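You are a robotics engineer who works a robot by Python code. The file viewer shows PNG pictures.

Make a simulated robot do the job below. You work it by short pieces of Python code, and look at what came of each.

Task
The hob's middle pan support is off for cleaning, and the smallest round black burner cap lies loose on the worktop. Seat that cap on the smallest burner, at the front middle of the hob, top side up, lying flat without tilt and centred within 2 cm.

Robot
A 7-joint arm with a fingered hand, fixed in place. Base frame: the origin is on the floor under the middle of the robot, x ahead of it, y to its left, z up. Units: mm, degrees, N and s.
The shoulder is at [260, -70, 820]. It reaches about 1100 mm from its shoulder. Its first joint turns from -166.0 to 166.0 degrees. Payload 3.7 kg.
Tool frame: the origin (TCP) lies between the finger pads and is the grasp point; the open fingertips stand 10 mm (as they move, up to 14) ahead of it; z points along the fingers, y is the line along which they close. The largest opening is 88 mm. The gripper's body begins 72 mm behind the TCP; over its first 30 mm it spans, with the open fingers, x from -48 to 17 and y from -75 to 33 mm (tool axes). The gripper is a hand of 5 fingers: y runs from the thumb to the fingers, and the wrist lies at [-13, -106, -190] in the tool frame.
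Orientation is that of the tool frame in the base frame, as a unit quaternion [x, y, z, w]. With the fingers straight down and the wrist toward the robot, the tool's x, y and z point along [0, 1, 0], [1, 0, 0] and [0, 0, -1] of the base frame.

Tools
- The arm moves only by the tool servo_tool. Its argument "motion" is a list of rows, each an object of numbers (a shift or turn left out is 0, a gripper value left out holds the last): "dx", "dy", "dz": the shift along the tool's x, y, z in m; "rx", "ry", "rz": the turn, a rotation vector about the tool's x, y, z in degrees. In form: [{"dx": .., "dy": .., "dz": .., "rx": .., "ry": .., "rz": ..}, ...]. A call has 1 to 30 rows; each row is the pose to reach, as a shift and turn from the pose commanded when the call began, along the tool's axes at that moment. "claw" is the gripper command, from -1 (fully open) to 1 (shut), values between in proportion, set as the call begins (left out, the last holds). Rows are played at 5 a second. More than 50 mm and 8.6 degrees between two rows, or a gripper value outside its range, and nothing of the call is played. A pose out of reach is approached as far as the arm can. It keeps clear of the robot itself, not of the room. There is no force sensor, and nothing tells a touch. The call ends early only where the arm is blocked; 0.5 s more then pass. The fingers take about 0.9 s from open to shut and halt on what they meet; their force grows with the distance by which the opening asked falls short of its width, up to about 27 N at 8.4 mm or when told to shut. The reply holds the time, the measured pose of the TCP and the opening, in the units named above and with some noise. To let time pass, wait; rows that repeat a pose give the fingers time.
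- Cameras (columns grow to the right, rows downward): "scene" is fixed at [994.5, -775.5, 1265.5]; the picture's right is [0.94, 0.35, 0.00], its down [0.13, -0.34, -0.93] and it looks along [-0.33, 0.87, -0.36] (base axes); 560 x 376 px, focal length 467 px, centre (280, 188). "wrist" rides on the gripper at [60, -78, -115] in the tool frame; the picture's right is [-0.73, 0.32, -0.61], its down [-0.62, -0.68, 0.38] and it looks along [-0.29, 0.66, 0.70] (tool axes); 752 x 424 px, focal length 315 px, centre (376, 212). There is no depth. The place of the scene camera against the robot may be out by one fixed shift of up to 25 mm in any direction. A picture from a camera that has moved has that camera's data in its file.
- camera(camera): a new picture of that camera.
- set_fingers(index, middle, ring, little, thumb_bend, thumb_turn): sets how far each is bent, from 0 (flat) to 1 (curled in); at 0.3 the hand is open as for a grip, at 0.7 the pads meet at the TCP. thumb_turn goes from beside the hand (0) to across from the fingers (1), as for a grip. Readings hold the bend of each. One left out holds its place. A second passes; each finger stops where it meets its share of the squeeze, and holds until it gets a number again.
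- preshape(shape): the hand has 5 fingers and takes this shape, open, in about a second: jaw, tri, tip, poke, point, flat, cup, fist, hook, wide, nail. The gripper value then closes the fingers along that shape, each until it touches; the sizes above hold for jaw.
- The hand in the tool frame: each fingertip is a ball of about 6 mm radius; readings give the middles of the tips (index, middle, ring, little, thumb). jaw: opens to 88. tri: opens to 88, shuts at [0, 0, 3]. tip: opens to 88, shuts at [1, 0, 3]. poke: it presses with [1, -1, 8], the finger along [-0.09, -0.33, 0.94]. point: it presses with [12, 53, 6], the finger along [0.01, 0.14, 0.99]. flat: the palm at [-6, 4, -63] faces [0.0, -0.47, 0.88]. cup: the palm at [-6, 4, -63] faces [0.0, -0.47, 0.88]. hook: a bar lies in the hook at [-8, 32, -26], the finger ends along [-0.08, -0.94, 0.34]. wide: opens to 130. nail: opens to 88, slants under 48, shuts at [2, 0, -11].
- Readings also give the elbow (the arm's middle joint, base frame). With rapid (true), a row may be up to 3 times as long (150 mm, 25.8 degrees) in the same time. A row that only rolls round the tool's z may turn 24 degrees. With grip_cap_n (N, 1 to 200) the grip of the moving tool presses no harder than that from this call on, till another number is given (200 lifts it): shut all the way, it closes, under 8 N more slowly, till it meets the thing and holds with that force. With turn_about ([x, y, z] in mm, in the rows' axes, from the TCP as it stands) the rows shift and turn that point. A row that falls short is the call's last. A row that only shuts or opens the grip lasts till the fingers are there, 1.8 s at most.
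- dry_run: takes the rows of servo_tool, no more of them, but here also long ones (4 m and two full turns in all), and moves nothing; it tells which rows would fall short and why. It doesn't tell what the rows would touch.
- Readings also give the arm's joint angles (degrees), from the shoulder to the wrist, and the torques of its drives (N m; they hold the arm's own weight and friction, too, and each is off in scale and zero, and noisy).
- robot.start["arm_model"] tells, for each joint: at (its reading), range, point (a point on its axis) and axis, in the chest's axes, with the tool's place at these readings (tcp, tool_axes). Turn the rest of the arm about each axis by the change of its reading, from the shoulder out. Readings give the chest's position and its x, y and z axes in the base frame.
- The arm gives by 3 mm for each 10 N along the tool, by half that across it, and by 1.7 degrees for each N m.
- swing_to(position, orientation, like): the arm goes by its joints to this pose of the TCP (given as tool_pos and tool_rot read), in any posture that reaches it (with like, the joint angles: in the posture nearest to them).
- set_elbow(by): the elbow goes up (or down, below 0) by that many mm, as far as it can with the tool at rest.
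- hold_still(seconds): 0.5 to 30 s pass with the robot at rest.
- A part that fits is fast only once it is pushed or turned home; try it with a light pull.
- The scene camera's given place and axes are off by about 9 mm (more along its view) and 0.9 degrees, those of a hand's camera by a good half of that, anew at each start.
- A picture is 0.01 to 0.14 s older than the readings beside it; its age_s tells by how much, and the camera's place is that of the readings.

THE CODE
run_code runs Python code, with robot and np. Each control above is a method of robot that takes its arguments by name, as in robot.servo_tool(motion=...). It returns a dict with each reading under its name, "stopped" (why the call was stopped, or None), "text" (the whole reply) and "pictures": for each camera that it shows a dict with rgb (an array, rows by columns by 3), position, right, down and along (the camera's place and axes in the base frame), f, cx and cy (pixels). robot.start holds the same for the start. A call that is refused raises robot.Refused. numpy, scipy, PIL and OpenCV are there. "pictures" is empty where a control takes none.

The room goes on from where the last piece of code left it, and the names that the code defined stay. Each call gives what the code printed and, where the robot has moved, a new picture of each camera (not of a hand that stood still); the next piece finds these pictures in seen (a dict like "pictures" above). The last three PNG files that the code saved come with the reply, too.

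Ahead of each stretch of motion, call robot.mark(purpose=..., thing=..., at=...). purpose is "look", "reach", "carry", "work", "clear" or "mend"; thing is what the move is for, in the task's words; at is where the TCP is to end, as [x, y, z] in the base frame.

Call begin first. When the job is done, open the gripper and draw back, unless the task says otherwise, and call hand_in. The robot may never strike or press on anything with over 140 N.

Request:
begin()

```text
The code runs in /workdir/runs/start0.
time: 0.0
tool_pos: [597.6, 151.9, 1108.9]
tool_rot: [0.707, 0.707, -0.001, 0.0]
opening: 87.8
shape: jaw
bend: [0.3, 0.3, 0.3, 0.3, 0.3, 0.97]
fingertips: [[5.3, 49.1, 1.2], [-8.8, 49.8, 3.1], [-23.2, 50.1, 0.9], [-36.2, 47.7, -16.2], [0.0, -50.2, 1.1]]
joint angles: [-1.3, -21.4, 27.2, 110.5, -9.4, 56.3, 32.7]
joint torques: [-0.15, -1.01, -3.05, -10.84, -0.31, -0.45, 0.05]
elbow: [120.9, -51.8, 1268.4]
chest position: [260.3, 0.3, 820.1]
chest axes: [[1.0, -0.0002, -0.0007], [0.0002, 1.0, 0.0001], [0.0007, -0.0001, 1.0]]
at 0 s; pictures: scene, wrist
```

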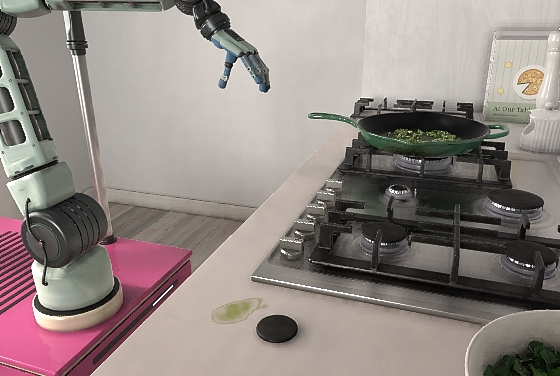

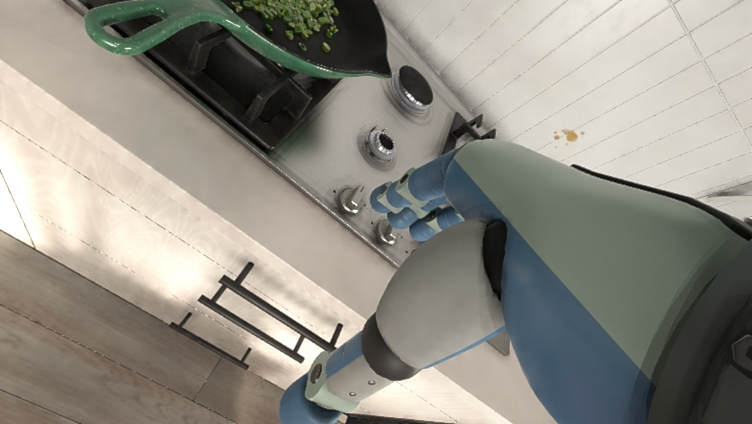

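```python
from PIL import Image
import cv2, json
S=robot.start
print({k:v for k,v in S.items() if k not in('pictures','text')})
P=S['pictures']
for k,p in P.items():
    print(k,{a:b for a,b in p.items() if a!='rgb'})
def big(p,name,box=None,s=3):
    im=Image.fromarray(np.asarray(p['rgb']).astype(np.uint8))
    if box: im=im.crop(box)
    im=im.resize((im.width*s,im.height*s),Image.BICUBIC); im.save(name)
big(P['scene'],'a.png',None,3)
big(P['scene'],'b.png',(300,130,560,290),6)
big(P['wrist'],'c.png',(280,40,500,260),5)
```

```text
{'stopped': None, 'time': 0.0, 'tool_pos': [597.6, 151.9, 1108.9], 'tool_rot': [0.707, 0.707, -0.001, 0.0], 'opening': 87.8, 'shape': 'jaw', 'bend': [0.3, 0.3, 0.3, 0.3, 0.3, 0.97], 'fingertips': [[5.3, 49.1, 1.2], [-8.8, 49.8, 3.1], [-23.2, 50.1, 0.9], [-36.2, 47.7, -16.2], [0.0, -50.2, 1.1]], 'joint angles': [-1.3, -21.4, 27.2, 110.5, -9.4, 56.3, 32.7], 'joint torques': [-0.15, -1.01, -3.05, -10.84, -0.31, -0.45, 0.05], 'elbow': [120.9, -51.8, 1268.4], 'chest position': [260.3, 0.3, 820.1], 'chest axes': [[1.0, -0.0002, -0.0007], [0.0002, 1.0, 0.0001], [0.0007, -0.0001, 1.0]], 'arm_model': {'at': [-1.33, -21.4, 27.24, 110.51, -9.38, 56.28, 32.74], 'range': [[-164.0, 164.0], [-84.0, 118.0], [-147.0, 147.0], [2.0, 147.0], [-164.0, 164.0], [-115.0, 115.0], [-172.0, 172.0]], 'point': [[-0.5, -70.0, -159.5], [-0.6, -70.0, 0.5], [-51.7, -71.1, 130.8], [-136.8, -53.9, 448.3], [-21.0, 12.2, 486.6], [230.1, 138.7, 480.5], [272.3, 138.7, 424.6]], 'axis': [[0.0007, -0.0001, -1.0], [-0.0232, 0.9997, -0.0001], [-0.3654, -0.0084, 0.9308], [-0.4466, 0.879, -0.1674], [0.893, 0.4496, -0.0217], [-0.4314, 0.8412, -0.3259], [0.6024, -0.0003, -0.7982]], 'slides': [False, False, False, False, False, False, False], 'tcp': [336.2, 151.2, 290.8], 'tool_axes': [[0.0003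, 1.0, -0.0001], [1.0, -0.0003, 0.0007], [0.0007, -0.0001, -1.0]]}}
scene {'position': array([ 994.5, -775.5, 1265.5]), 'right': array([0.937 , 0.3492, 0.    ]), 'down': array([ 0.1256, -0.3371, -0.9331]), 'along': array([-0.3259,  0.8743, -0.3597]), 'f': 466.6, 'cx': 280.0, 'cy': 188.0, 'age_s': 0.048}
wrist {'position': array([ 519.7,  212. , 1224.1]), 'right': array([ 0.323 , -0.726 ,  0.6071]), 'down': array([-0.6819, -0.6233, -0.3827]), 'along': array([ 0.6563, -0.2903, -0.6964]), 'f': 315.0, 'cx': 376.0, 'cy': 212.0, 'age_s': 0.022}
at 0 s; pictures: a.png, b.png, c.png
```

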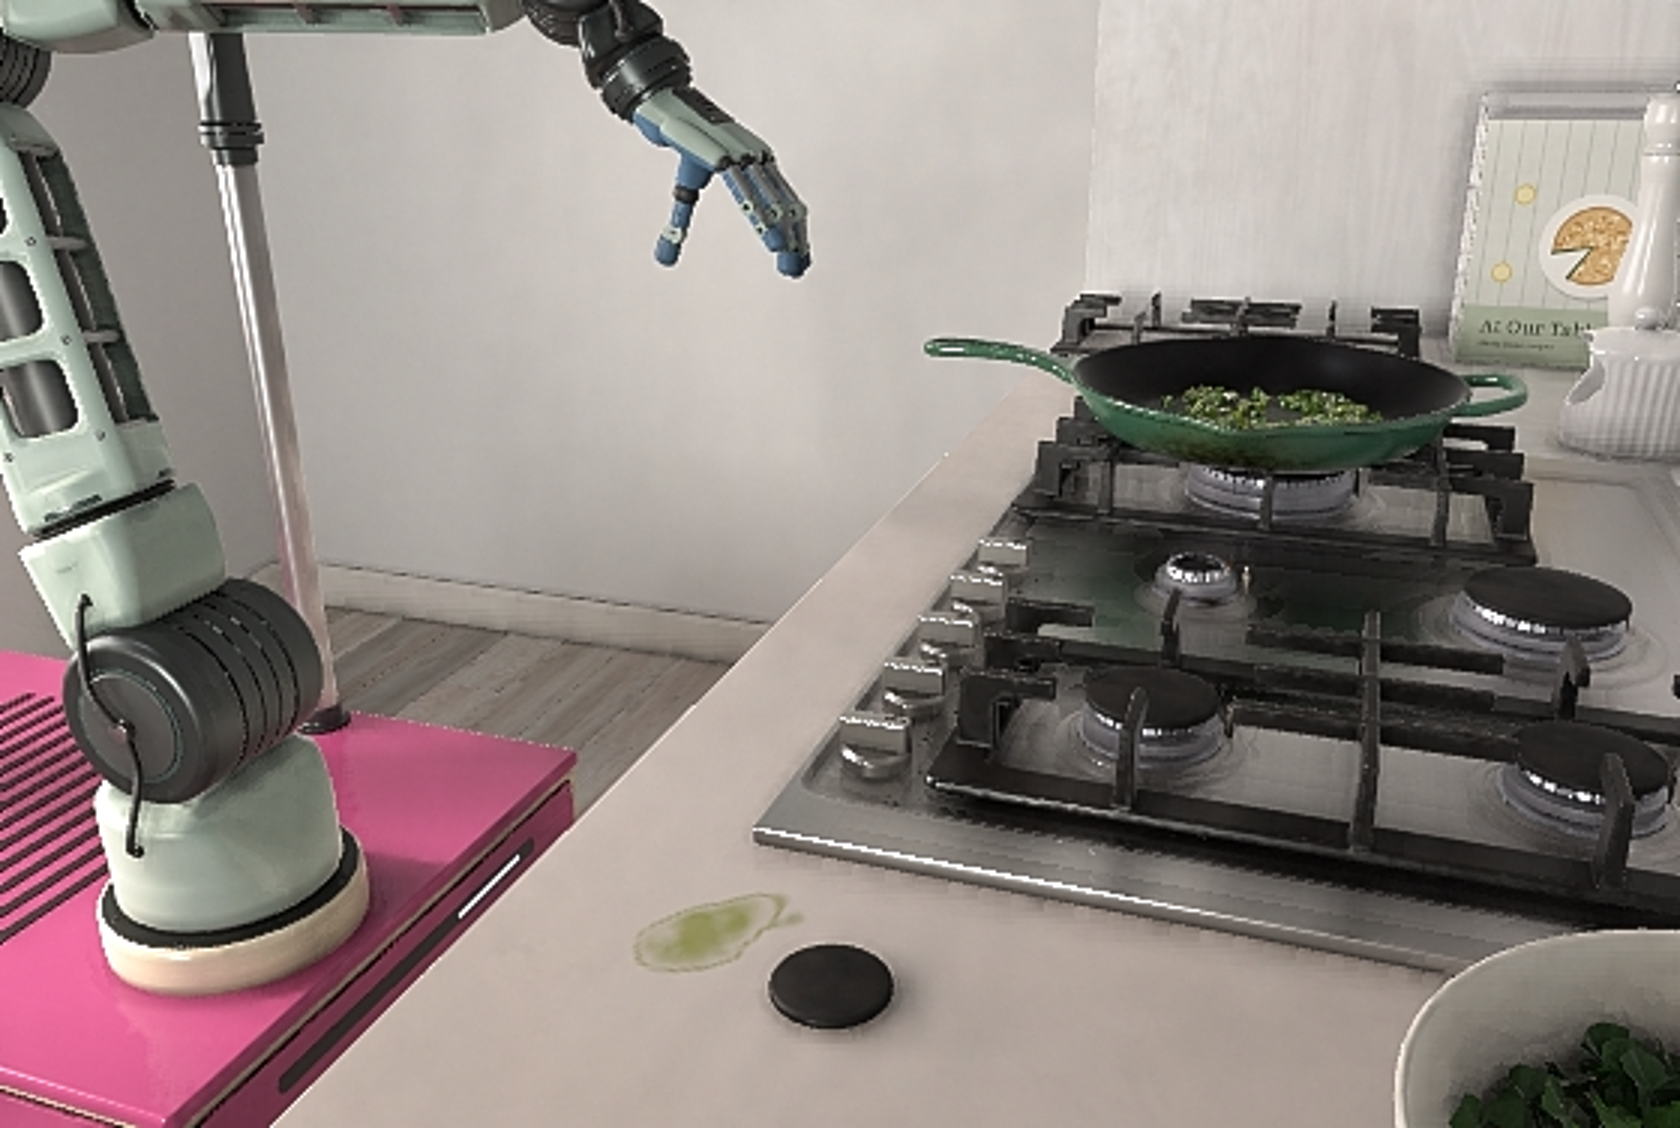

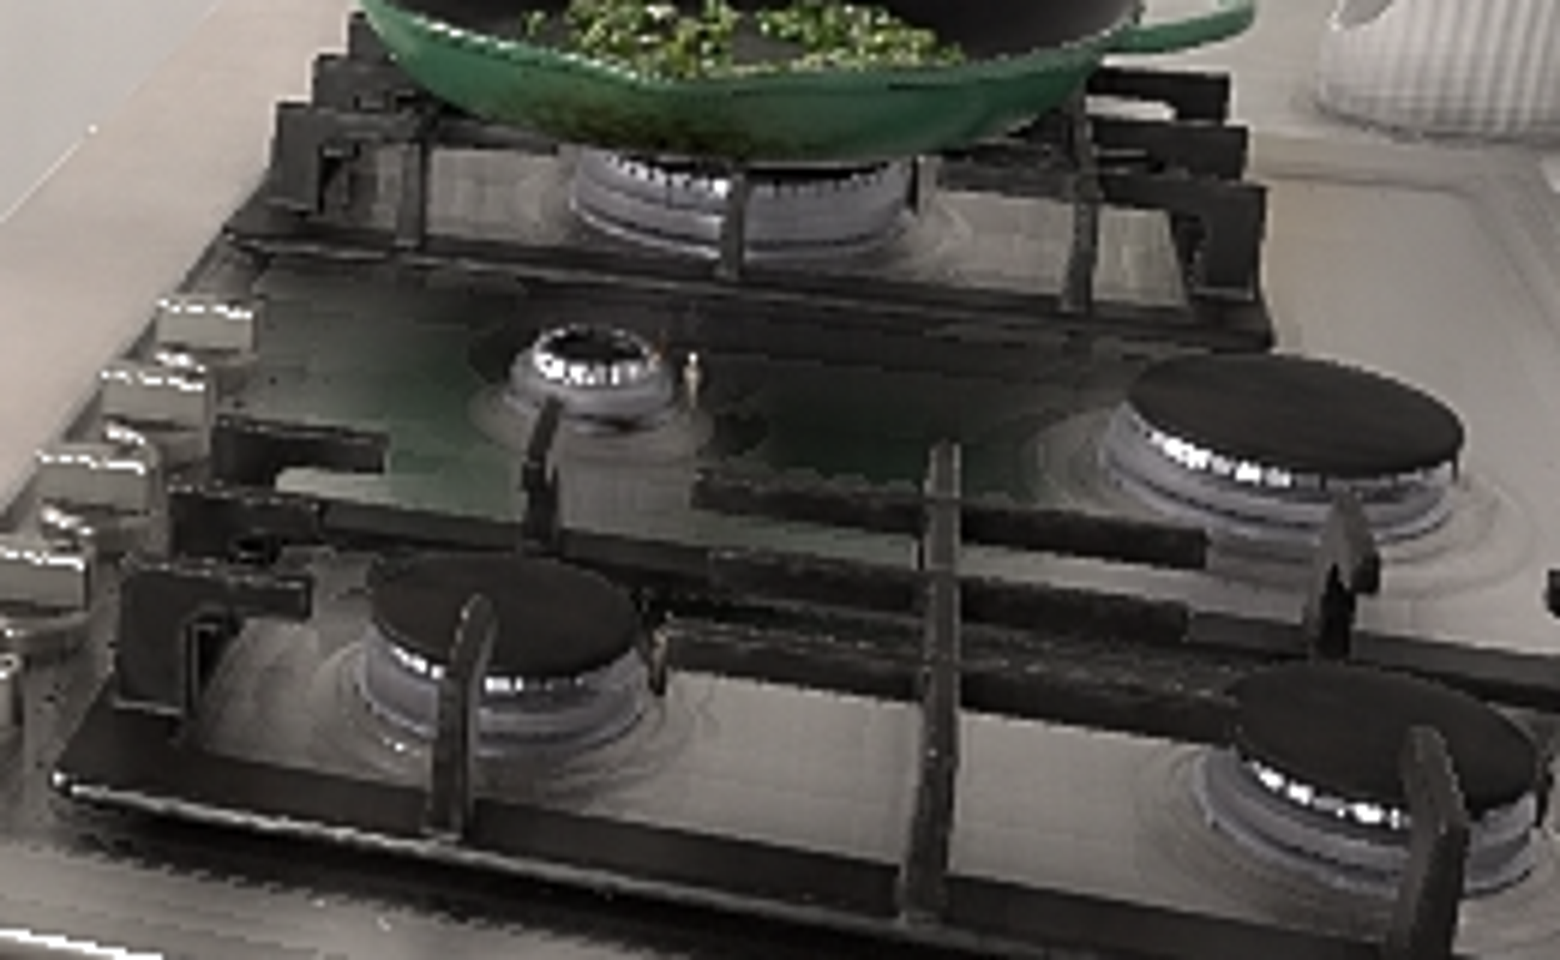

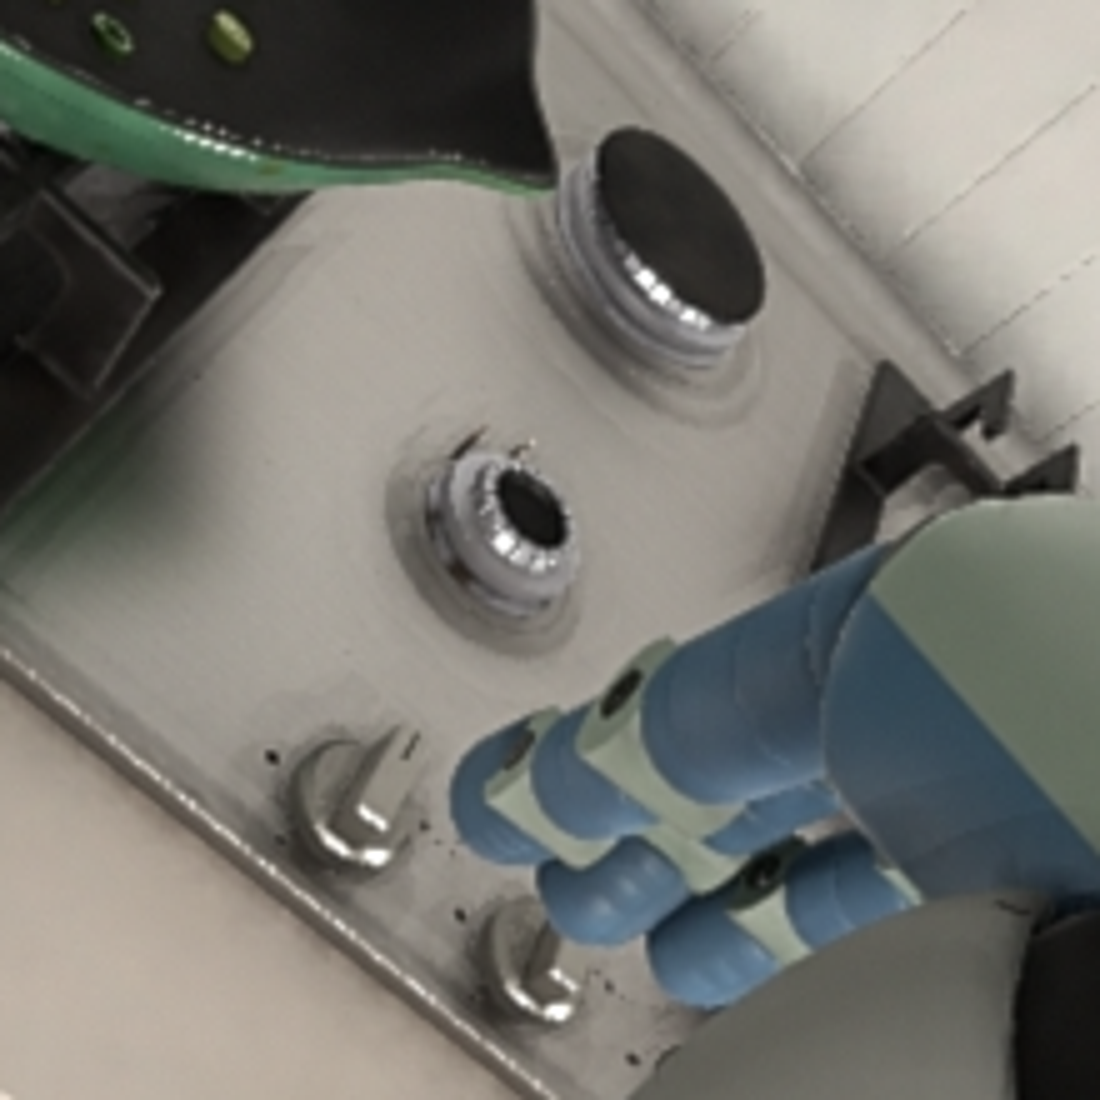

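```python
from scipy.spatial.transform import Rotation as R
def ray(p,u,v):
    d=np.array(p['along'])+np.array(p['right'])*(u-p['cx'])/p['f']+np.array(p['down'])*(v-p['cy'])/p['f']
    return np.array(p['position'],float),d/np.linalg.norm(d)
def tri(*obs):
    A=np.zeros((3,3));b=np.zeros(3);rs=[]
    for p,u,v in obs:
        o,d=ray(p,u,v);M=np.eye(3)-np.outer(d,d);A+=M;b+=M@o;rs.append((o,M))
    x=np.linalg.solve(A,b)
    return x.round(1),[round(float(np.linalg.norm(M@(x-o))),1) for o,M in rs]
def onz(p,u,v,z):
    o,d=ray(p,u,v);return (o+d*(z-o[2])/d[2])
def proj(p,X):
    d=np.array(X,float)-p['position'];z=d@p['along']
    return np.array([p['cx']+p['f']*(d@p['right'])/z,p['cy']+p['f']*(d@p['down'])/z])
sc=P['scene'];w0=P['wrist']
print('burner',tri((sc,399,188.3),(w0,386.2,141.6)))
print('rear cap',tri((sc,300+1295/6,130+415/6),(w0,280+680/5,40+225/5)))
print('knob1',tri((sc,300+208/6,130+312/6),(w0,280+388/5,40+778/5)))
print('spout',tri((sc,1255/3,432/3),(w0,280+553/5,40+182/5)))
print('handle end',tri((sc,927/3,347/3),(w0,88,20)))
Rt=R.from_quat(S['tool_rot']).as_matrix()
for f in S['fingertips']:
    X=Rt@np.array(f)+S['tool_pos'];print(X.round(),proj(sc,X).round(1)*3,proj(w0,X).round(1))
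for z in (880,890,900,910,920,930):
    print(z,onz(sc,277.3,327.5,z).round(), np.linalg.norm(onz(sc,256.5,328.5,z)-onz(sc,298,328.5,z)).round(1))
big(sc,'a.png',(240,300,320,360),14)
big(sc,'b.png',(190,10,290,110),10)
big(w0,'c.png',None,2)
```

```text
burner (array([916.2, 125.4, 932.5]), [4.7, 4.7])
rear cap (array([1125.5,  130.2,  934. ]), [0.3, 0.3])
knob1 (array([787.7, 121.9, 931.2]), [7.0, 7.0])
spout (array([ 937.3,  187.9, 1006.2]), [0.0, 0.0])
handle end (array([ 661.6,  352.6, 1019.4]), [12.3, 12.3])
[ 647.  157. 1108.] [839.7 264.6] [393.6 198.3]
[ 647.  143. 1106.] [833.7 270.6] [408.8 214. ]
[ 648.  129. 1108.] [826.5 270.6] [428.2 227.1]
[ 645.  116. 1125.] [816.3 247.5] [464.5 233.5]
[ 547.  152. 1108.] [708.6 257.7] [327.4 382.4]
880 [ 817. -310.  880.] 53.5
890 [ 822. -322.  890.] 52.1
900 [ 826. -334.  900.] 50.7
910 [ 831. -346.  910.] 49.4
920 [ 836. -358.  920.] 48.0
930 [ 840. -370.  930.] 46.6
at 0 s; pictures: a.png, b.png, c.png
```

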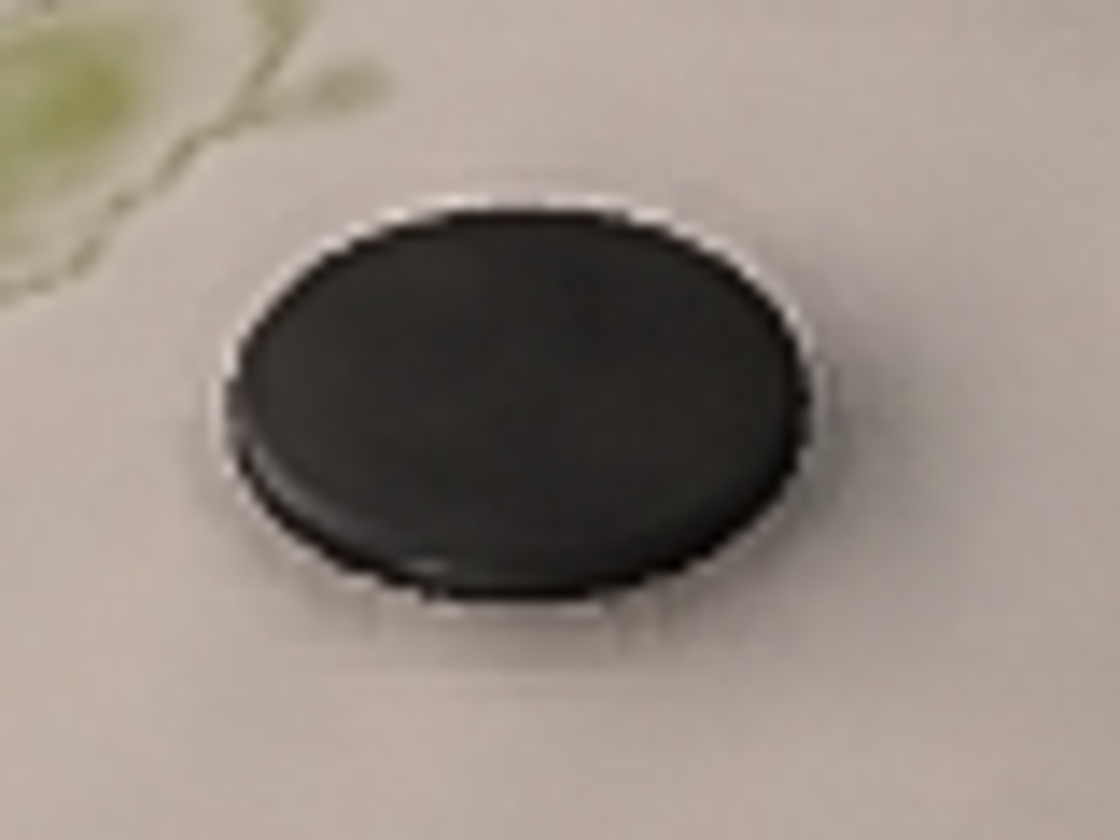

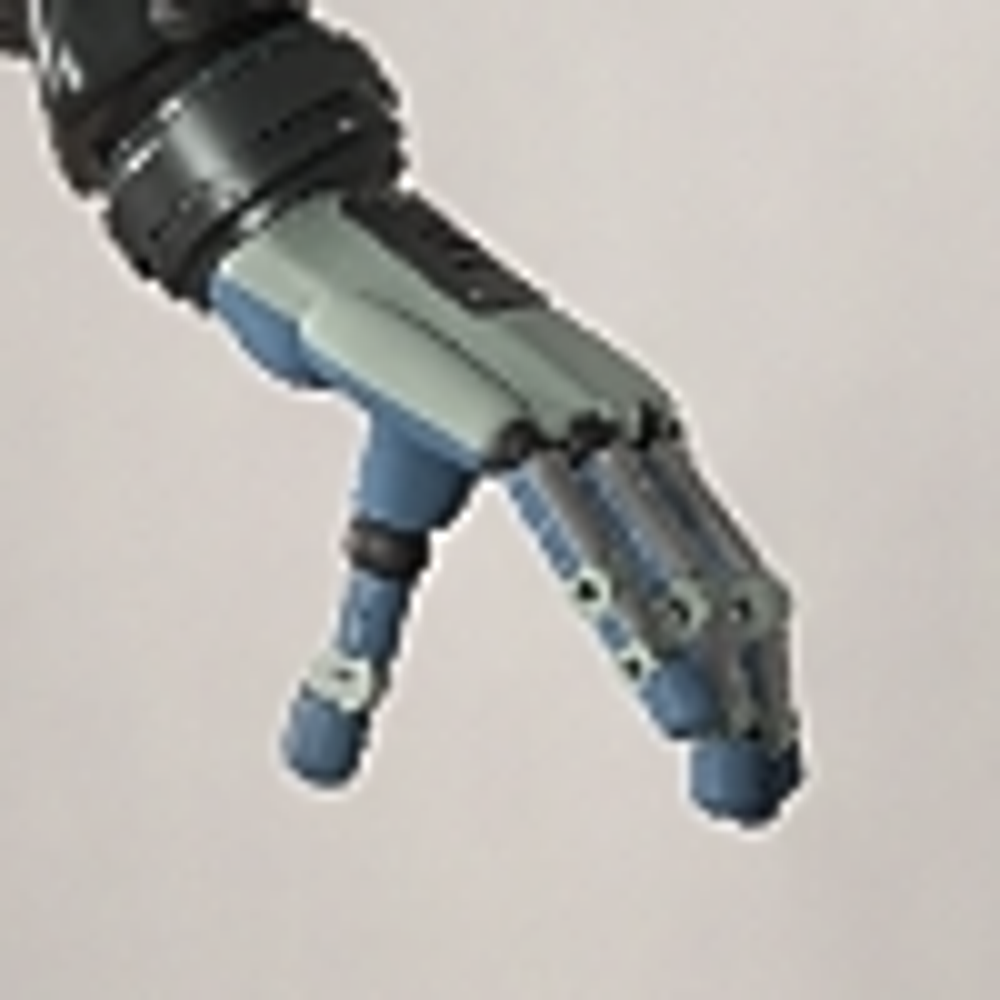

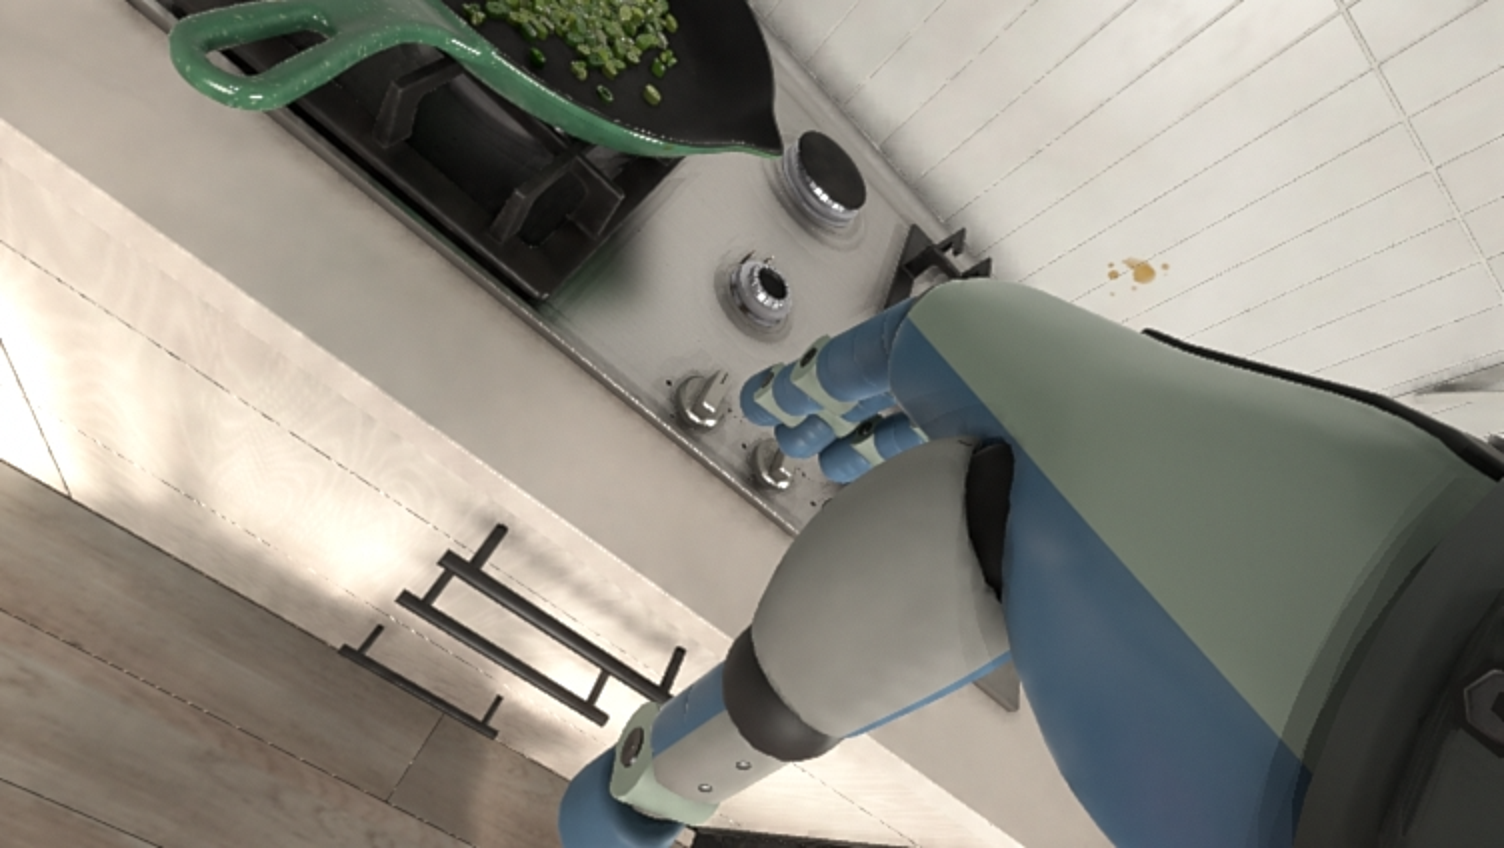

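```python
sc2=dict(sc); sc2['position']=sc['position']+30*sc['right']
for n,a,b in [('burner',(399,188.3),(386.2,141.6)),('ign',(415.5,189.5),(386.4,128.6)),('tc',(410.3,187.5),(376.6,126)),('rear',(515.8,199.2),(416,85)),('knob',(334.7,182),(357.6,195.6)),('spout',(418.3,144),(390.6,76.4))]:
    print(n,tri((sc2,*a),(w0,*b)))
R0=np.array([[0,1,0],[1,0,0],[0,0,-1.]])
def Ry(yaw): return R.from_euler('z',yaw,degrees=True).as_matrix()@R0
cmd={'p':np.array(S['tool_pos'],float),'R':R0.copy()}
def rows_for(poses):
    out=[]
    for p,Rm in poses:
        d=cmd['R'].T@(np.array(p)-cmd['p'])/1000
        r=R.from_matrix(cmd['R'].T@Rm).as_rotvec(degrees=True)
        out.append(dict(dx=float(d[0]),dy=float(d[1]),dz=float(d[2]),rx=float(r[0]),ry=float(r[1]),rz=float(r[2])))
    return out
def path(ctrl,Rend,n):
    # Bezier from the commanded pose, eased
    pts=[cmd['p']]+[np.array(c,float) for c in ctrl]
    rv=R.from_matrix(cmd['R'].T@Rend).as_rotvec()
    ts=np.linspace(0,1,400)
    def bz(t):
        q=list(pts)
        while len(q)>1:q=[a*(1-t)+b*t for a,b in zip(q,q[1:])]
        return q[0]
    C=np.array([bz(t) for t in ts]);L=np.r_[0,np.cumsum(np.linalg.norm(np.diff(C,axis=0),axis=1))]
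    v=np.minimum(1,np.minimum(np.arange(1,n+1),np.arange(n,0,-1))/3.);s=np.cumsum(v)/v.sum()
    out=[]
    for si in s:
        p=np.array([np.interp(si*L[-1],L,C[:,k]) for k in range(3)])
        out.append((p,cmd['R']@R.from_rotvec(rv*si).as_matrix()))
    return out
log=[]
def go(poses,**kw):
    r=robot.servo_tool(motion=rows_for(poses),**kw)
    cmd['p']=np.array(poses[-1][0],float);cmd['R']=poses[-1][1]
    log.append(r)
    print({k:r[k] for k in ('stopped','time','tool_pos','tool_rot','opening','fingertips','joint angles','joint torques')})
    return r
pp=path([(760,-120,1109),(825,-315,1020)],Ry(0),15)
print(robot.dry_run(motion=rows_for(pp))['text'])
for yaw in (-30,0,20,60,90):
    print(yaw,robot.dry_run(motion=rows_for([((850,-325,1020),Ry(0)),((850,-325,912),Ry(0)),((850,-325,1020),Ry(0)),((935,115,1020),Ry(yaw)),((935,115,935),Ry(yaw))]))['text'])
big(w0,'c.png',(350,110,420,180),14)
big(sc,'b.png',(370,170,430,210),18)
```

```text
burner (array([938.9, 125.2, 927.8]), [5.4, 5.4])
ign (array([969.9, 135.2, 925.4]), [5.9, 5.9])
tc (array([958.7, 150.9, 922.8]), [5.5, 5.5])
rear (array([1148.9,  129.3,  930.9]), [7.2, 7.2])
knob (array([808.1, 122.9, 926. ]), [5.3, 5.3])
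spout (array([ 962.2,  188.7, 1001.7]), [7.8, 7.8])
every row is in reach
fingertips at the last pose, as now bent (base frame): [[873.0, -311.0, 1019.0], [874.0, -325.0, 1018.0], [874.0, -339.0, 1021.0], [872.0, -352.0, 1037.0], [774.0, -316.0, 1020.0]]
-30 every row is in reach
fingertips at the last pose, as now bent (base frame): [[979.0, 94.0, 934.0], [973.0, 81.0, 933.0], [966.0, 69.0, 936.0], [958.0, 59.0, 952.0], [891.0, 139.0, 935.0]]
0 every row is in reach
fingertips at the last pose, as now bent (base frame): [[983.0, 119.0, 934.0], [984.0, 105.0, 933.0], [984.0, 91.0, 936.0], [982.0, 78.0, 952.0], [884.0, 114.0, 935.0]]
20 every row is in reach
fingertips at the last pose, as now bent (base frame): [[979.0, 136.0, 934.0], [984.0, 123.0, 933.0], [989.0, 110.0, 936.0], [992.0, 97.0, 952.0], [887.0, 97.0, 935.0]]
60 every row is in reach
fingertips at the last pose, as now bent (base frame): [[955.0, 159.0, 934.0], [967.0, 153.0, 933.0], [979.0, 146.0, 936.0], [990.0, 138.0, 952.0], [909.0, 71.0, 935.0]]
90 every row is in reach
fingertips at the last pose, as now bent (base frame): [[929.0, 163.0, 934.0], [943.0, 164.0, 933.0], [957.0, 164.0, 936.0], [970.0, 162.0, 952.0], [934.0, 64.0, 935.0]]
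at 0 s; pictures: scene, wrist, c.png, b.png
```

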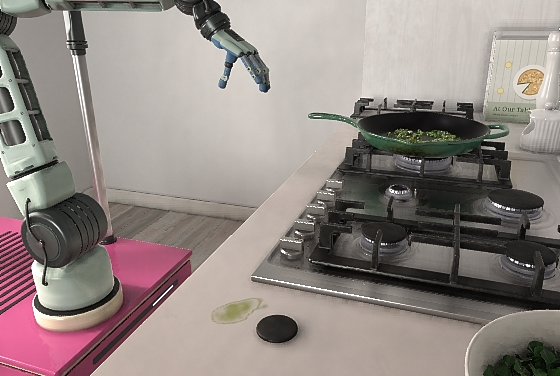

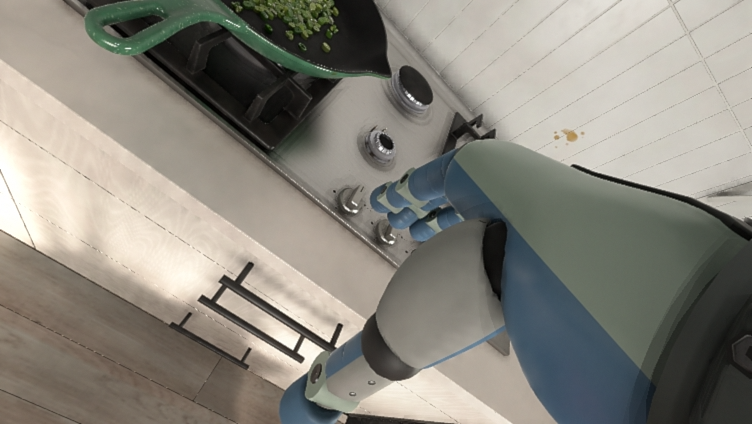

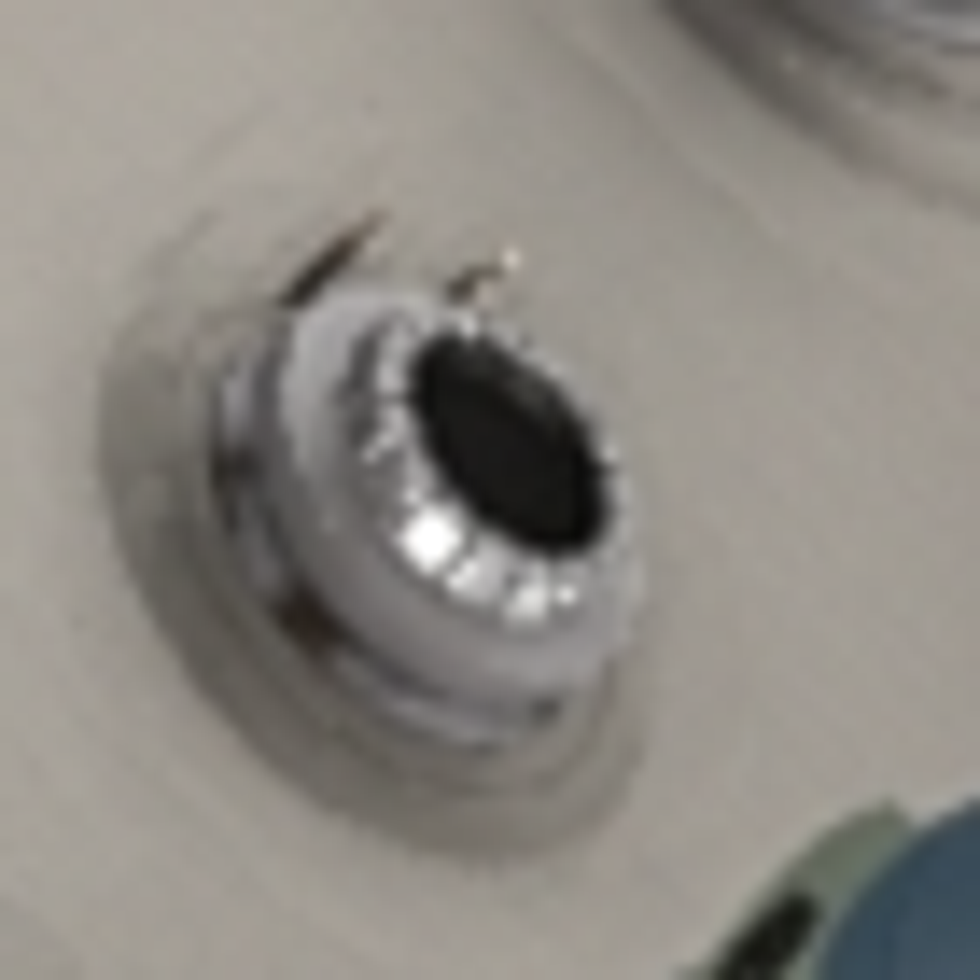

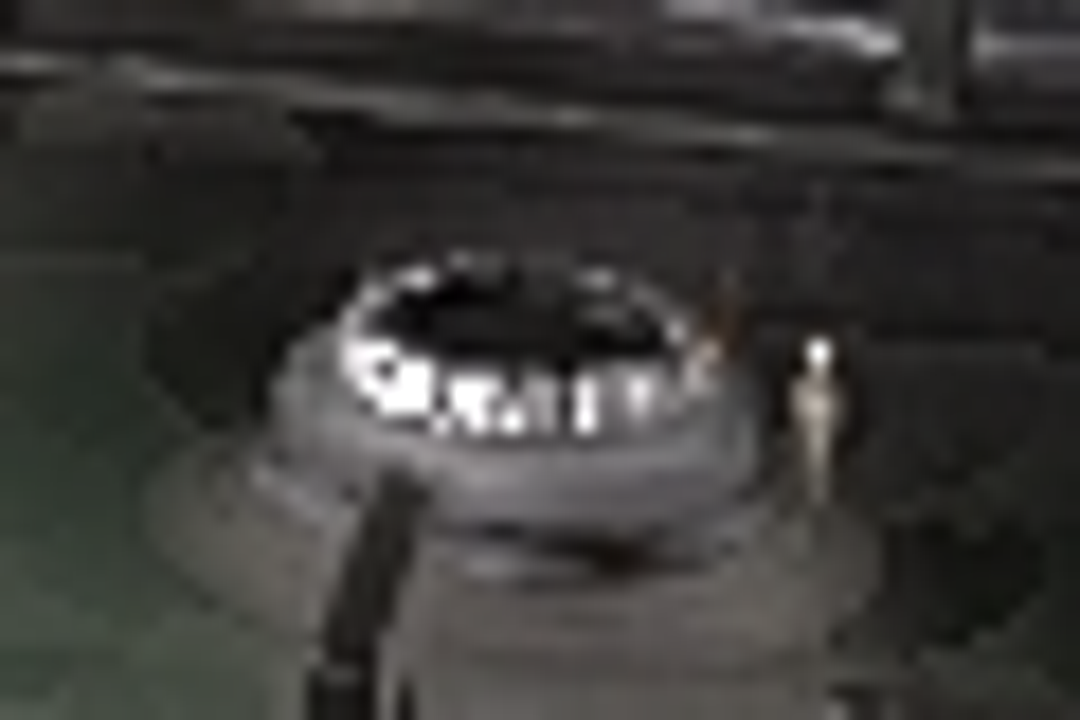

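```python
robot.mark(purpose='reach',thing='smallest burner cap',at=[835,-322,1000])
r1=go(path([(790,-220,1109),(835,-322,1000)],Ry(-20),16))
```

```text
{'stopped': None, 'time': 4.4, 'tool_pos': [834.7, -320.9, 1001.0], 'tool_rot': [0.819, 0.574, -0.001, -0.002], 'opening': 87.8, 'fingertips': [[5.3, 49.1, 1.2], [-8.8, 49.8, 3.1], [-23.2, 50.1, 0.9], [-36.2, 47.7, -16.2], [0.0, -50.2, 1.1]], 'joint angles': [14.3, 9.2, -13.2, 98.2, 10.3, 36.5, -12.8], 'joint torques': [0.05, -25.59, -0.98, -10.75, -0.05, -0.42, 0.04]}
at 4 s; pictures: scene, wrist
```

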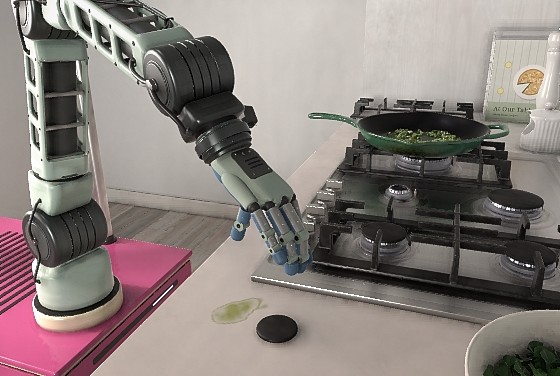

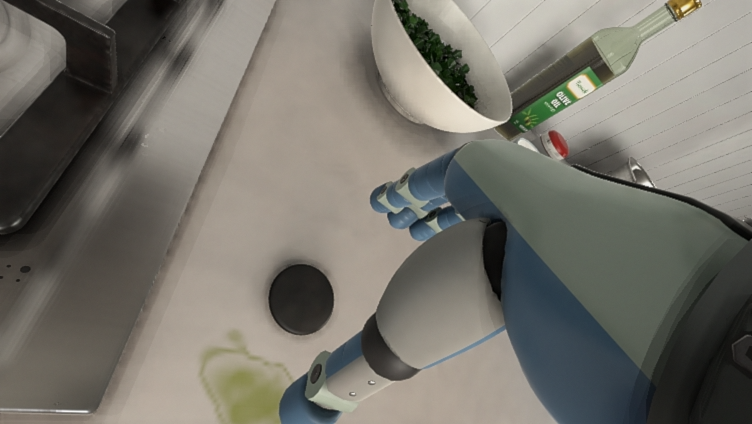

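```python
s1=seen['scene'];w1=seen['wrist']
print({a:b for a,b in w1.items() if a!='rgb'})
def tips(r):
    Rt=R.from_quat(r['tool_rot']).as_matrix()
    return np.array(r['fingertips'])@Rt.T+r['tool_pos']
for X in tips(r1): print(X.round(1),proj(s1,X).round(1),proj(sc2,X).round(1))
print(tri((sc2,277.1,328.8),(w1,301.3,299.5)))
big(w1,'a.png',(255,255,345,345),11)
big(s1,'b.png',(215,190,325,290),10)
big(w1,'c.png',None,2)
```

```text
{'position': array([ 780.9, -238.4, 1116.3]), 'right': array([ 0.0546, -0.7944,  0.6049]), 'down': array([-0.8541, -0.3509, -0.3838]), 'along': array([ 0.5172, -0.4957, -0.6977]), 'f': 315.0, 'cx': 376.0, 'cy': 212.0, 'age_s': 0.042}
[ 882.7 -332.7  999.6] [324.8 264.2] [297.8 264.2]
[ 878.5 -346.2  997.7] [317.8 271. ] [290.3 271. ]
[ 873.9 -359.8  999.9] [310.1 274.7] [282.  274.7]
[ 867.2 -371.2 1017. ] [301.1 264.7] [272.2 264.7]
[ 787.5 -303.8 1000.1] [256.3 238.8] [232.  238.8]
(array([ 848.6, -328.5,  899.2]), [7.0, 7.0])
at 4 s; pictures: a.png, b.png, c.png
```

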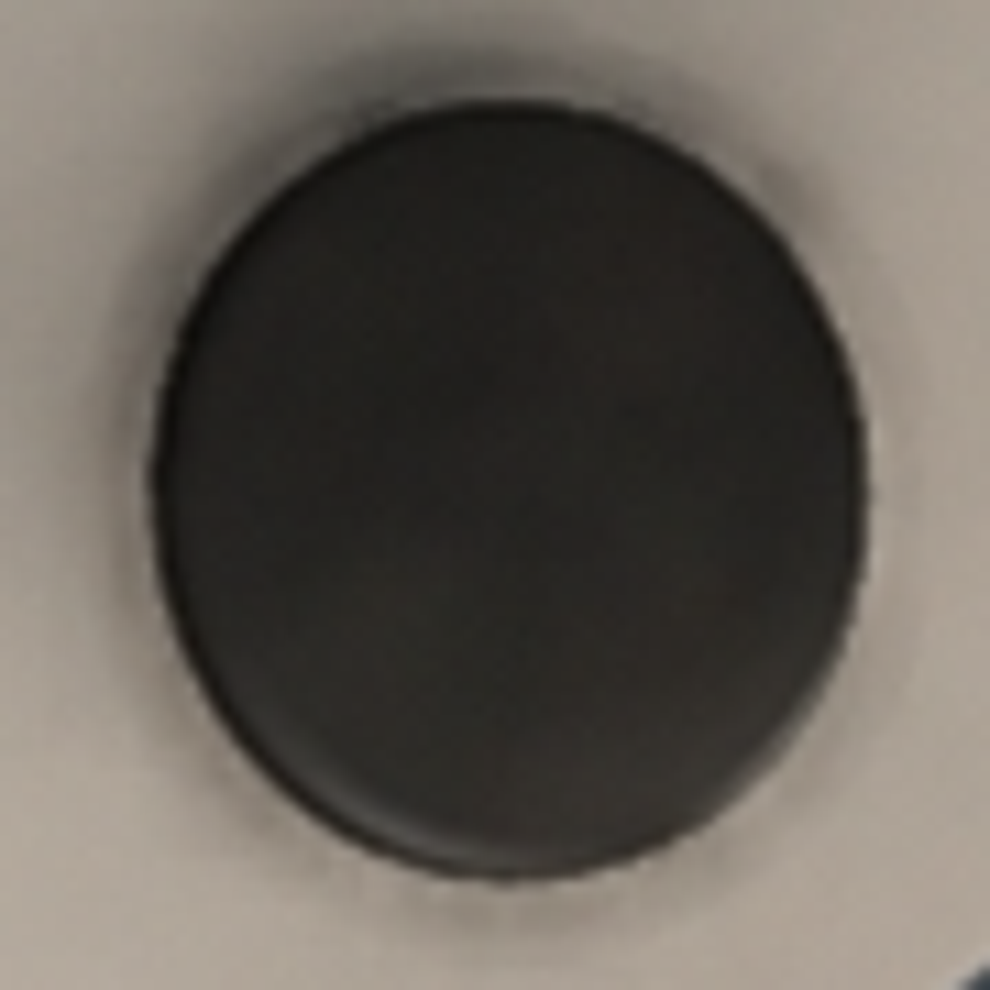

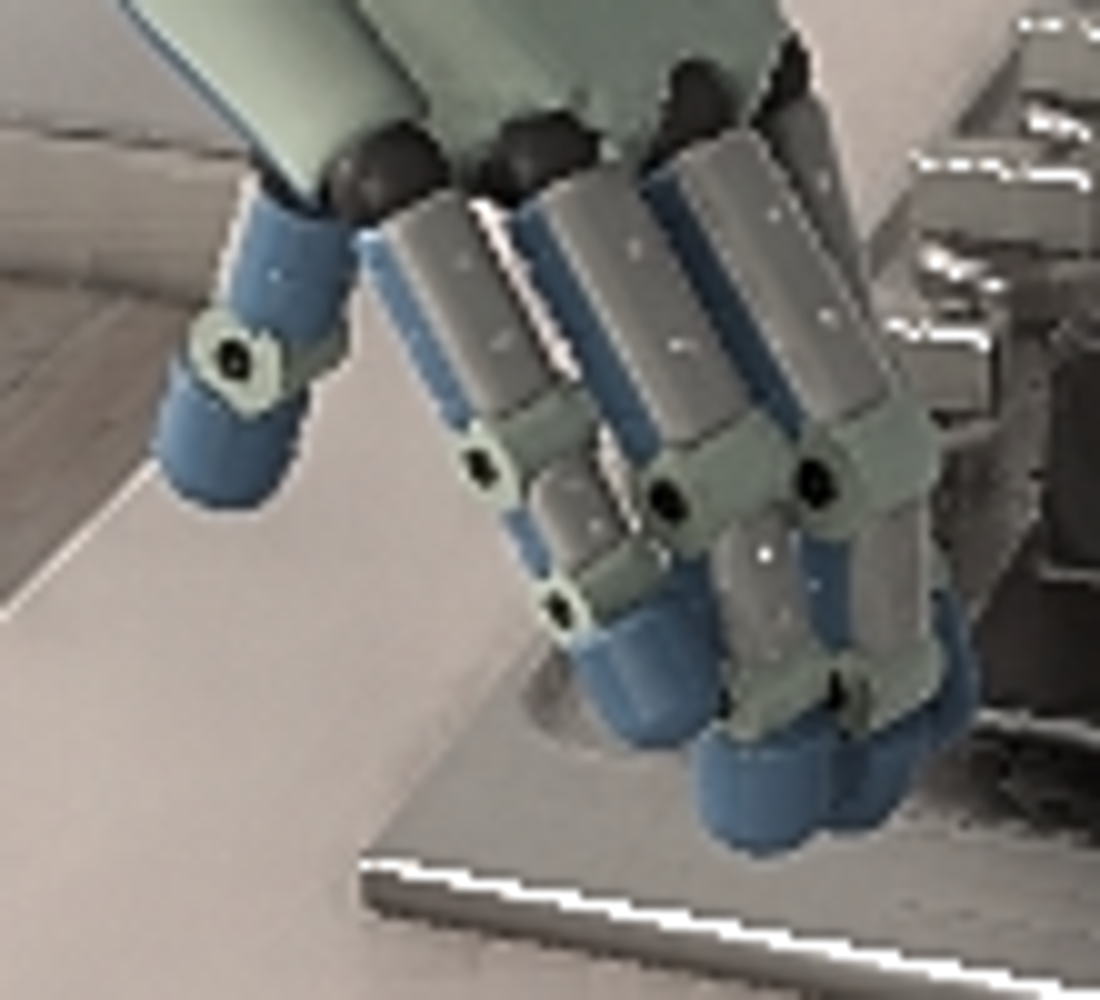

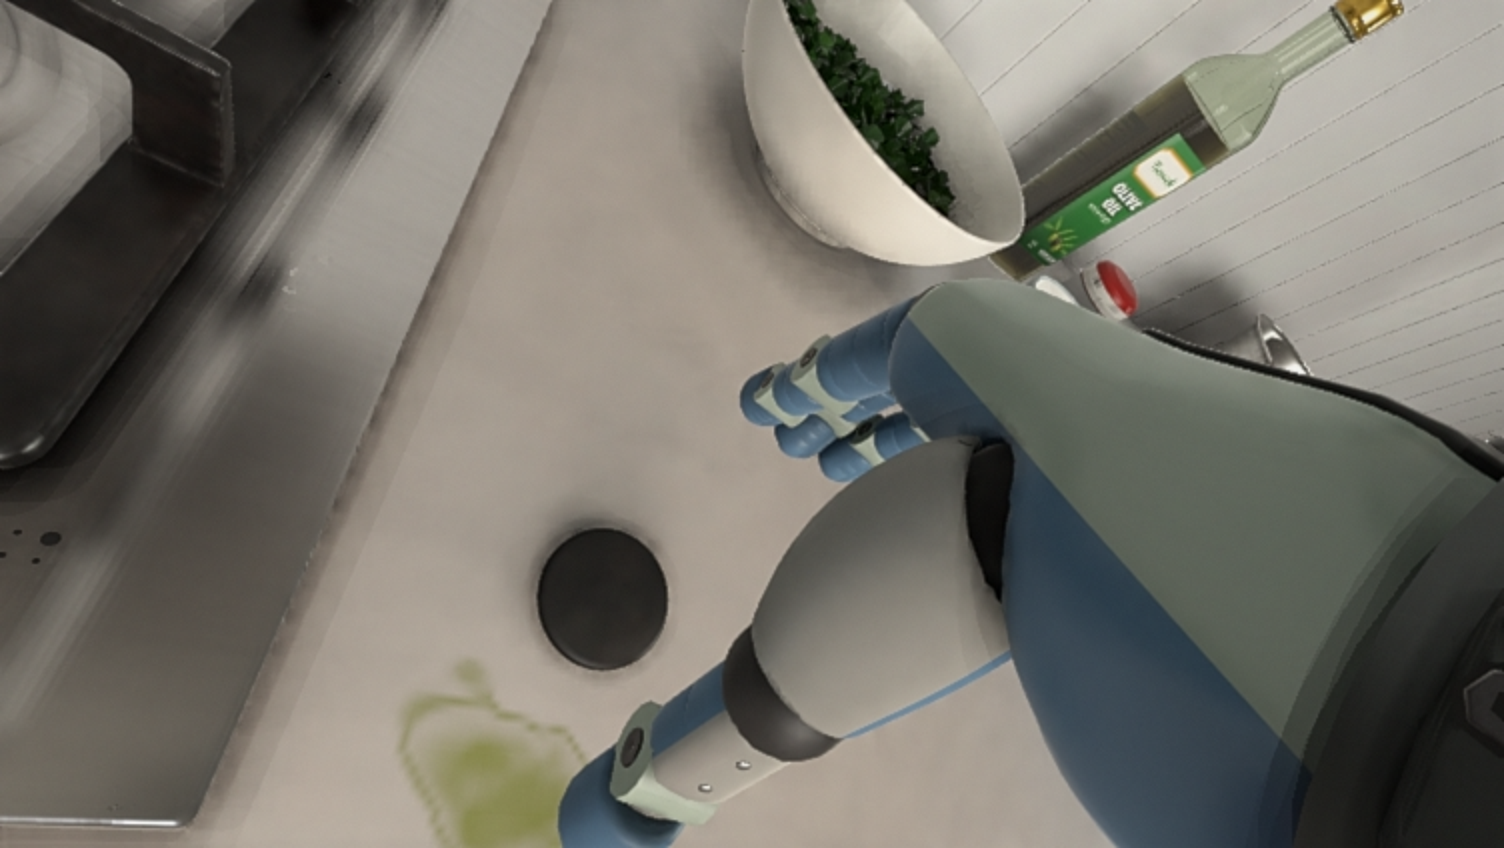

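```python
from scipy.optimize import least_squares
def corr(p,e):
    # e: shift in the camera's own axes (mm), rotation vector (deg)
    M=np.c_[p['right'],p['down'],p['along']]
    U,_,Vt=np.linalg.svd(M);M=U@Vt
    M2=M@R.from_rotvec(np.array(e[3:6]),degrees=True).as_matrix()
    q=dict(p);q['position']=np.array(p['position'])+M@np.array(e[:3]);q['right'],q['down'],q['along']=M2.T
    return q
cams={'s':sc,'w0':w0,'w1':w1}
T0=tips(S);T1=tips(r1)
known=[('s',T0[4],(222.2,84.6),.7),('s',T0[3],(258.2,80),.7),('s',T0[2],(263.2,88.2),.7),
('s',T1[4],(237.5,234.5),1),('s',T1[3],(280.3,258.7),1),('s',T1[2],(291.3,269.5),1),('s',T1[1],(299.5,267),1.3),
('w1',T1[0],(381.5,199),2),('w1',T1[1],(399,217),2),('w1',T1[2],(420.5,229.5),2),('w1',T1[4],(302,408),8)]
feat={'burner':[('s',(398.9,187.6)),('w0',(386.4,141.7))],'ign':[('s',(415.5,189.6)),('w0',(386.5,128.6))],
'tc':[('s',(410.5,185)),('w0',(377.2,125.5))],'rear':[('s',(515.8,199.2)),('w0',(416,85))],'knob':[('s',(334.7,182)),('w0',(357.6,195.6))],
'cap':[('s',(277.1,328.8)),('w1',(301.3,299.5))],'drop':[('s',(264.6,306.3)),('w1',(235,336))],'corner':[('s',(251.4,276.3)),('w1',(94,412))]}
def solve(verbose=True):
    names=list(feat)
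    X0=[tri(*[(cams[c],*uv) for c,uv in feat[n]])[0] for n in names]
    def cc(x): return {k:corr(p,x[:6] if k=='s' else x[6:12]) for k,p in cams.items()}
    def res(x):
        C=cc(x);o=[x[:3]/15,x[3:6]/0.6,x[6:9]/3.5,x[9:12]/0.35]
        for c,X,uv,sg in known:o.append((proj(C[c],X)-uv)/sg)
        for i,n in enumerate(names):
            for c,uv in feat[n]:o.append((proj(C[c],x[12+3*i:15+3*i])-uv)/(0.6 if c=='s' else 0.8))
        return np.concatenate(o)
    s=least_squares(res,np.r_[np.zeros(12),np.ravel(X0)],loss='soft_l1')
    cov=np.linalg.inv(s.jac.T@s.jac);sd=np.sqrt(np.diag(cov));x=s.x;C=cc(x)
    print('scene',x[:6].round(2),'wrist',x[6:12].round(2),sd[6:12].round(1),'cost',s.cost)
    pts={n:x[12+3*i:15+3*i] for i,n in enumerate(names)}
    if verbose:
        for c,X,uv,sg in known:print(c,(proj(C[c],X)-uv).round(1),end=';')
        print()
    for i,n in enumerate(names):print(n,pts[n].round(1),sd[12+3*i:15+3*i].round(1),[(proj(C[c],pts[n])-uv).round(1).tolist() for c,uv in feat[n]])
    return x,C,pts
x,C,pts=solve()
def outline(p,c,rad,thr=None,n=72):
    g=cv2.cvtColor(np.asarray(p['rgb']).astype(np.uint8),cv2.COLOR_RGB2GRAY).astype(np.float32)
    from scipy.ndimage import map_coordinates
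    out=[]
    for a in np.linspace(0,2*np.pi,n,endpoint=False):
        t=np.arange(rad[0],rad[1],.1);u=c[0]+t*np.cos(a);v=c[1]+t*np.sin(a)
        I=map_coordinates(g,[v-.5,u-.5],order=3);d=np.gradient(I);k=np.argmax(d);out.append((u[k],v[k]))
    return np.array(out)
def circ(Q):
    s=least_squares(lambda y:np.hypot(Q[:,0]-y[0],Q[:,1]-y[1])-y[2],[*Q[:,:2].mean(0),25],loss='soft_l1',f_scale=.3);return s.x.round(2),np.std(s.fun).round(2)
ow1=outline(w1,(301.3,299.5),(25,42));os1=outline(sc,(277.1,328.8),(10,25))
for c,o in(('w1',ow1),('s',os1)):
    Q=np.array([onz(C[c],u,v,pts['cap'][2]) for u,v in o]);print(c,circ(Q),np.ptp(Q,axis=0))
```

```text
scene [17.59 11.24  8.99  0.48  0.47  0.65] wrist [ 5.98 -2.22 10.1   0.1   0.06  0.1 ] [1.2 1.2 3.4 0.3 0.3 0.3] cost 9.839439492981423
s [ 0.5 -0.1];s [0.  0.3];s [-1.3 -0.2];s [0.6 0.3];s [1.  0.5];s [-0.3 -0. ];s [-0.4 -1.2];w1 [1.3 1. ];w1 [ 0.2 -0.5];w1 [-0.7  0.7];w1 [ 3.2 -5.9];
burner [936.8 119.1 928.9] [3.  2.4 2.4] [[0.1, -0.1], [-0.1, 0.2]]
ign [968.  128.8 925.2] [3.3 2.5 2.6] [[0.1, -0.2], [-0.1, 0.3]]
tc [956.1 145.1 926.7] [3.3 2.5 2.7] [[-0.2, 0.3], [0.2, -0.5]]
rear [1144.9  123.2  929.4] [4.7 3.2 3.3] [[-0.0, 0.1], [0.1, -0.1]]
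knob [809.1 116.8 926.9] [2.2 2.  2.2] [[0.2, -0.2], [-0.1, 0.3]]
cap [ 848.7 -337.5  902.5] [1.1 1.4 2.2] [[-0.4, 0.0], [-0.1, -0.4]]
drop [ 818.5 -299.9  902.3] [1.2 1.6 2.4] [[-0.0, 0.0], [-0.0, -0.0]]
corner [ 778.6 -248.4  908.6] [1.8 2.5 2.8] [[0.1, 0.0], [0.0, 0.0]]
w1 (array([ 849.65, -339.16,   24.98]), np.float64(0.16)) [50.06204216 50.15275272  0.        ]
s (array([ 848.83, -336.53,   25.88]), np.float64(0.65)) [49.69058822 53.37430197  0.        ]
at 4 s; pictures: none, as the robot has not moved
```

```python
robot.mark(purpose='reach',thing='smallest burner cap',at=[850,-336,935])
r=robot.preshape(shape='tri');print(r['fingertips'],r['bend'])
r2=go(path([(850,-336,975),(850,-336,935)],Ry(-20),6),claw=-0.5)
print(r2['bend'])
```

```text
[[7.3, 48.7, 1.8], [-6.6, 49.6, 2.4], [-21.0, -7.1, -42.3], [-30.2, -7.2, -47.8], [0.0, -50.2, 1.1]] [0.31, 0.3, 0.92, 0.92, 0.3, 0.97]
{'stopped': None, 'time': 7.0, 'tool_pos': [849.6, -337.6, 936.2], 'tool_rot': [0.819, 0.574, -0.001, -0.002], 'opening': 67.6, 'fingertips': [[6.7, 38.4, 4.3], [-7.3, 39.2, 2.9], [-20.7, -5.7, -46.7], [-30.8, -6.4, -52.0], [0.4, -39.5, 2.8]], 'joint angles': [16.8, 13.7, -11.6, 101.5, 14.7, 29.0, -17.7], 'joint torques': [0.33, -27.21, -0.41, -10.61, 0.08, -0.5, -0.01]}
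[0.4, 0.4, 0.95, 0.96, 0.39, 0.99]
at 7 s; pictures: scene, wrist
```

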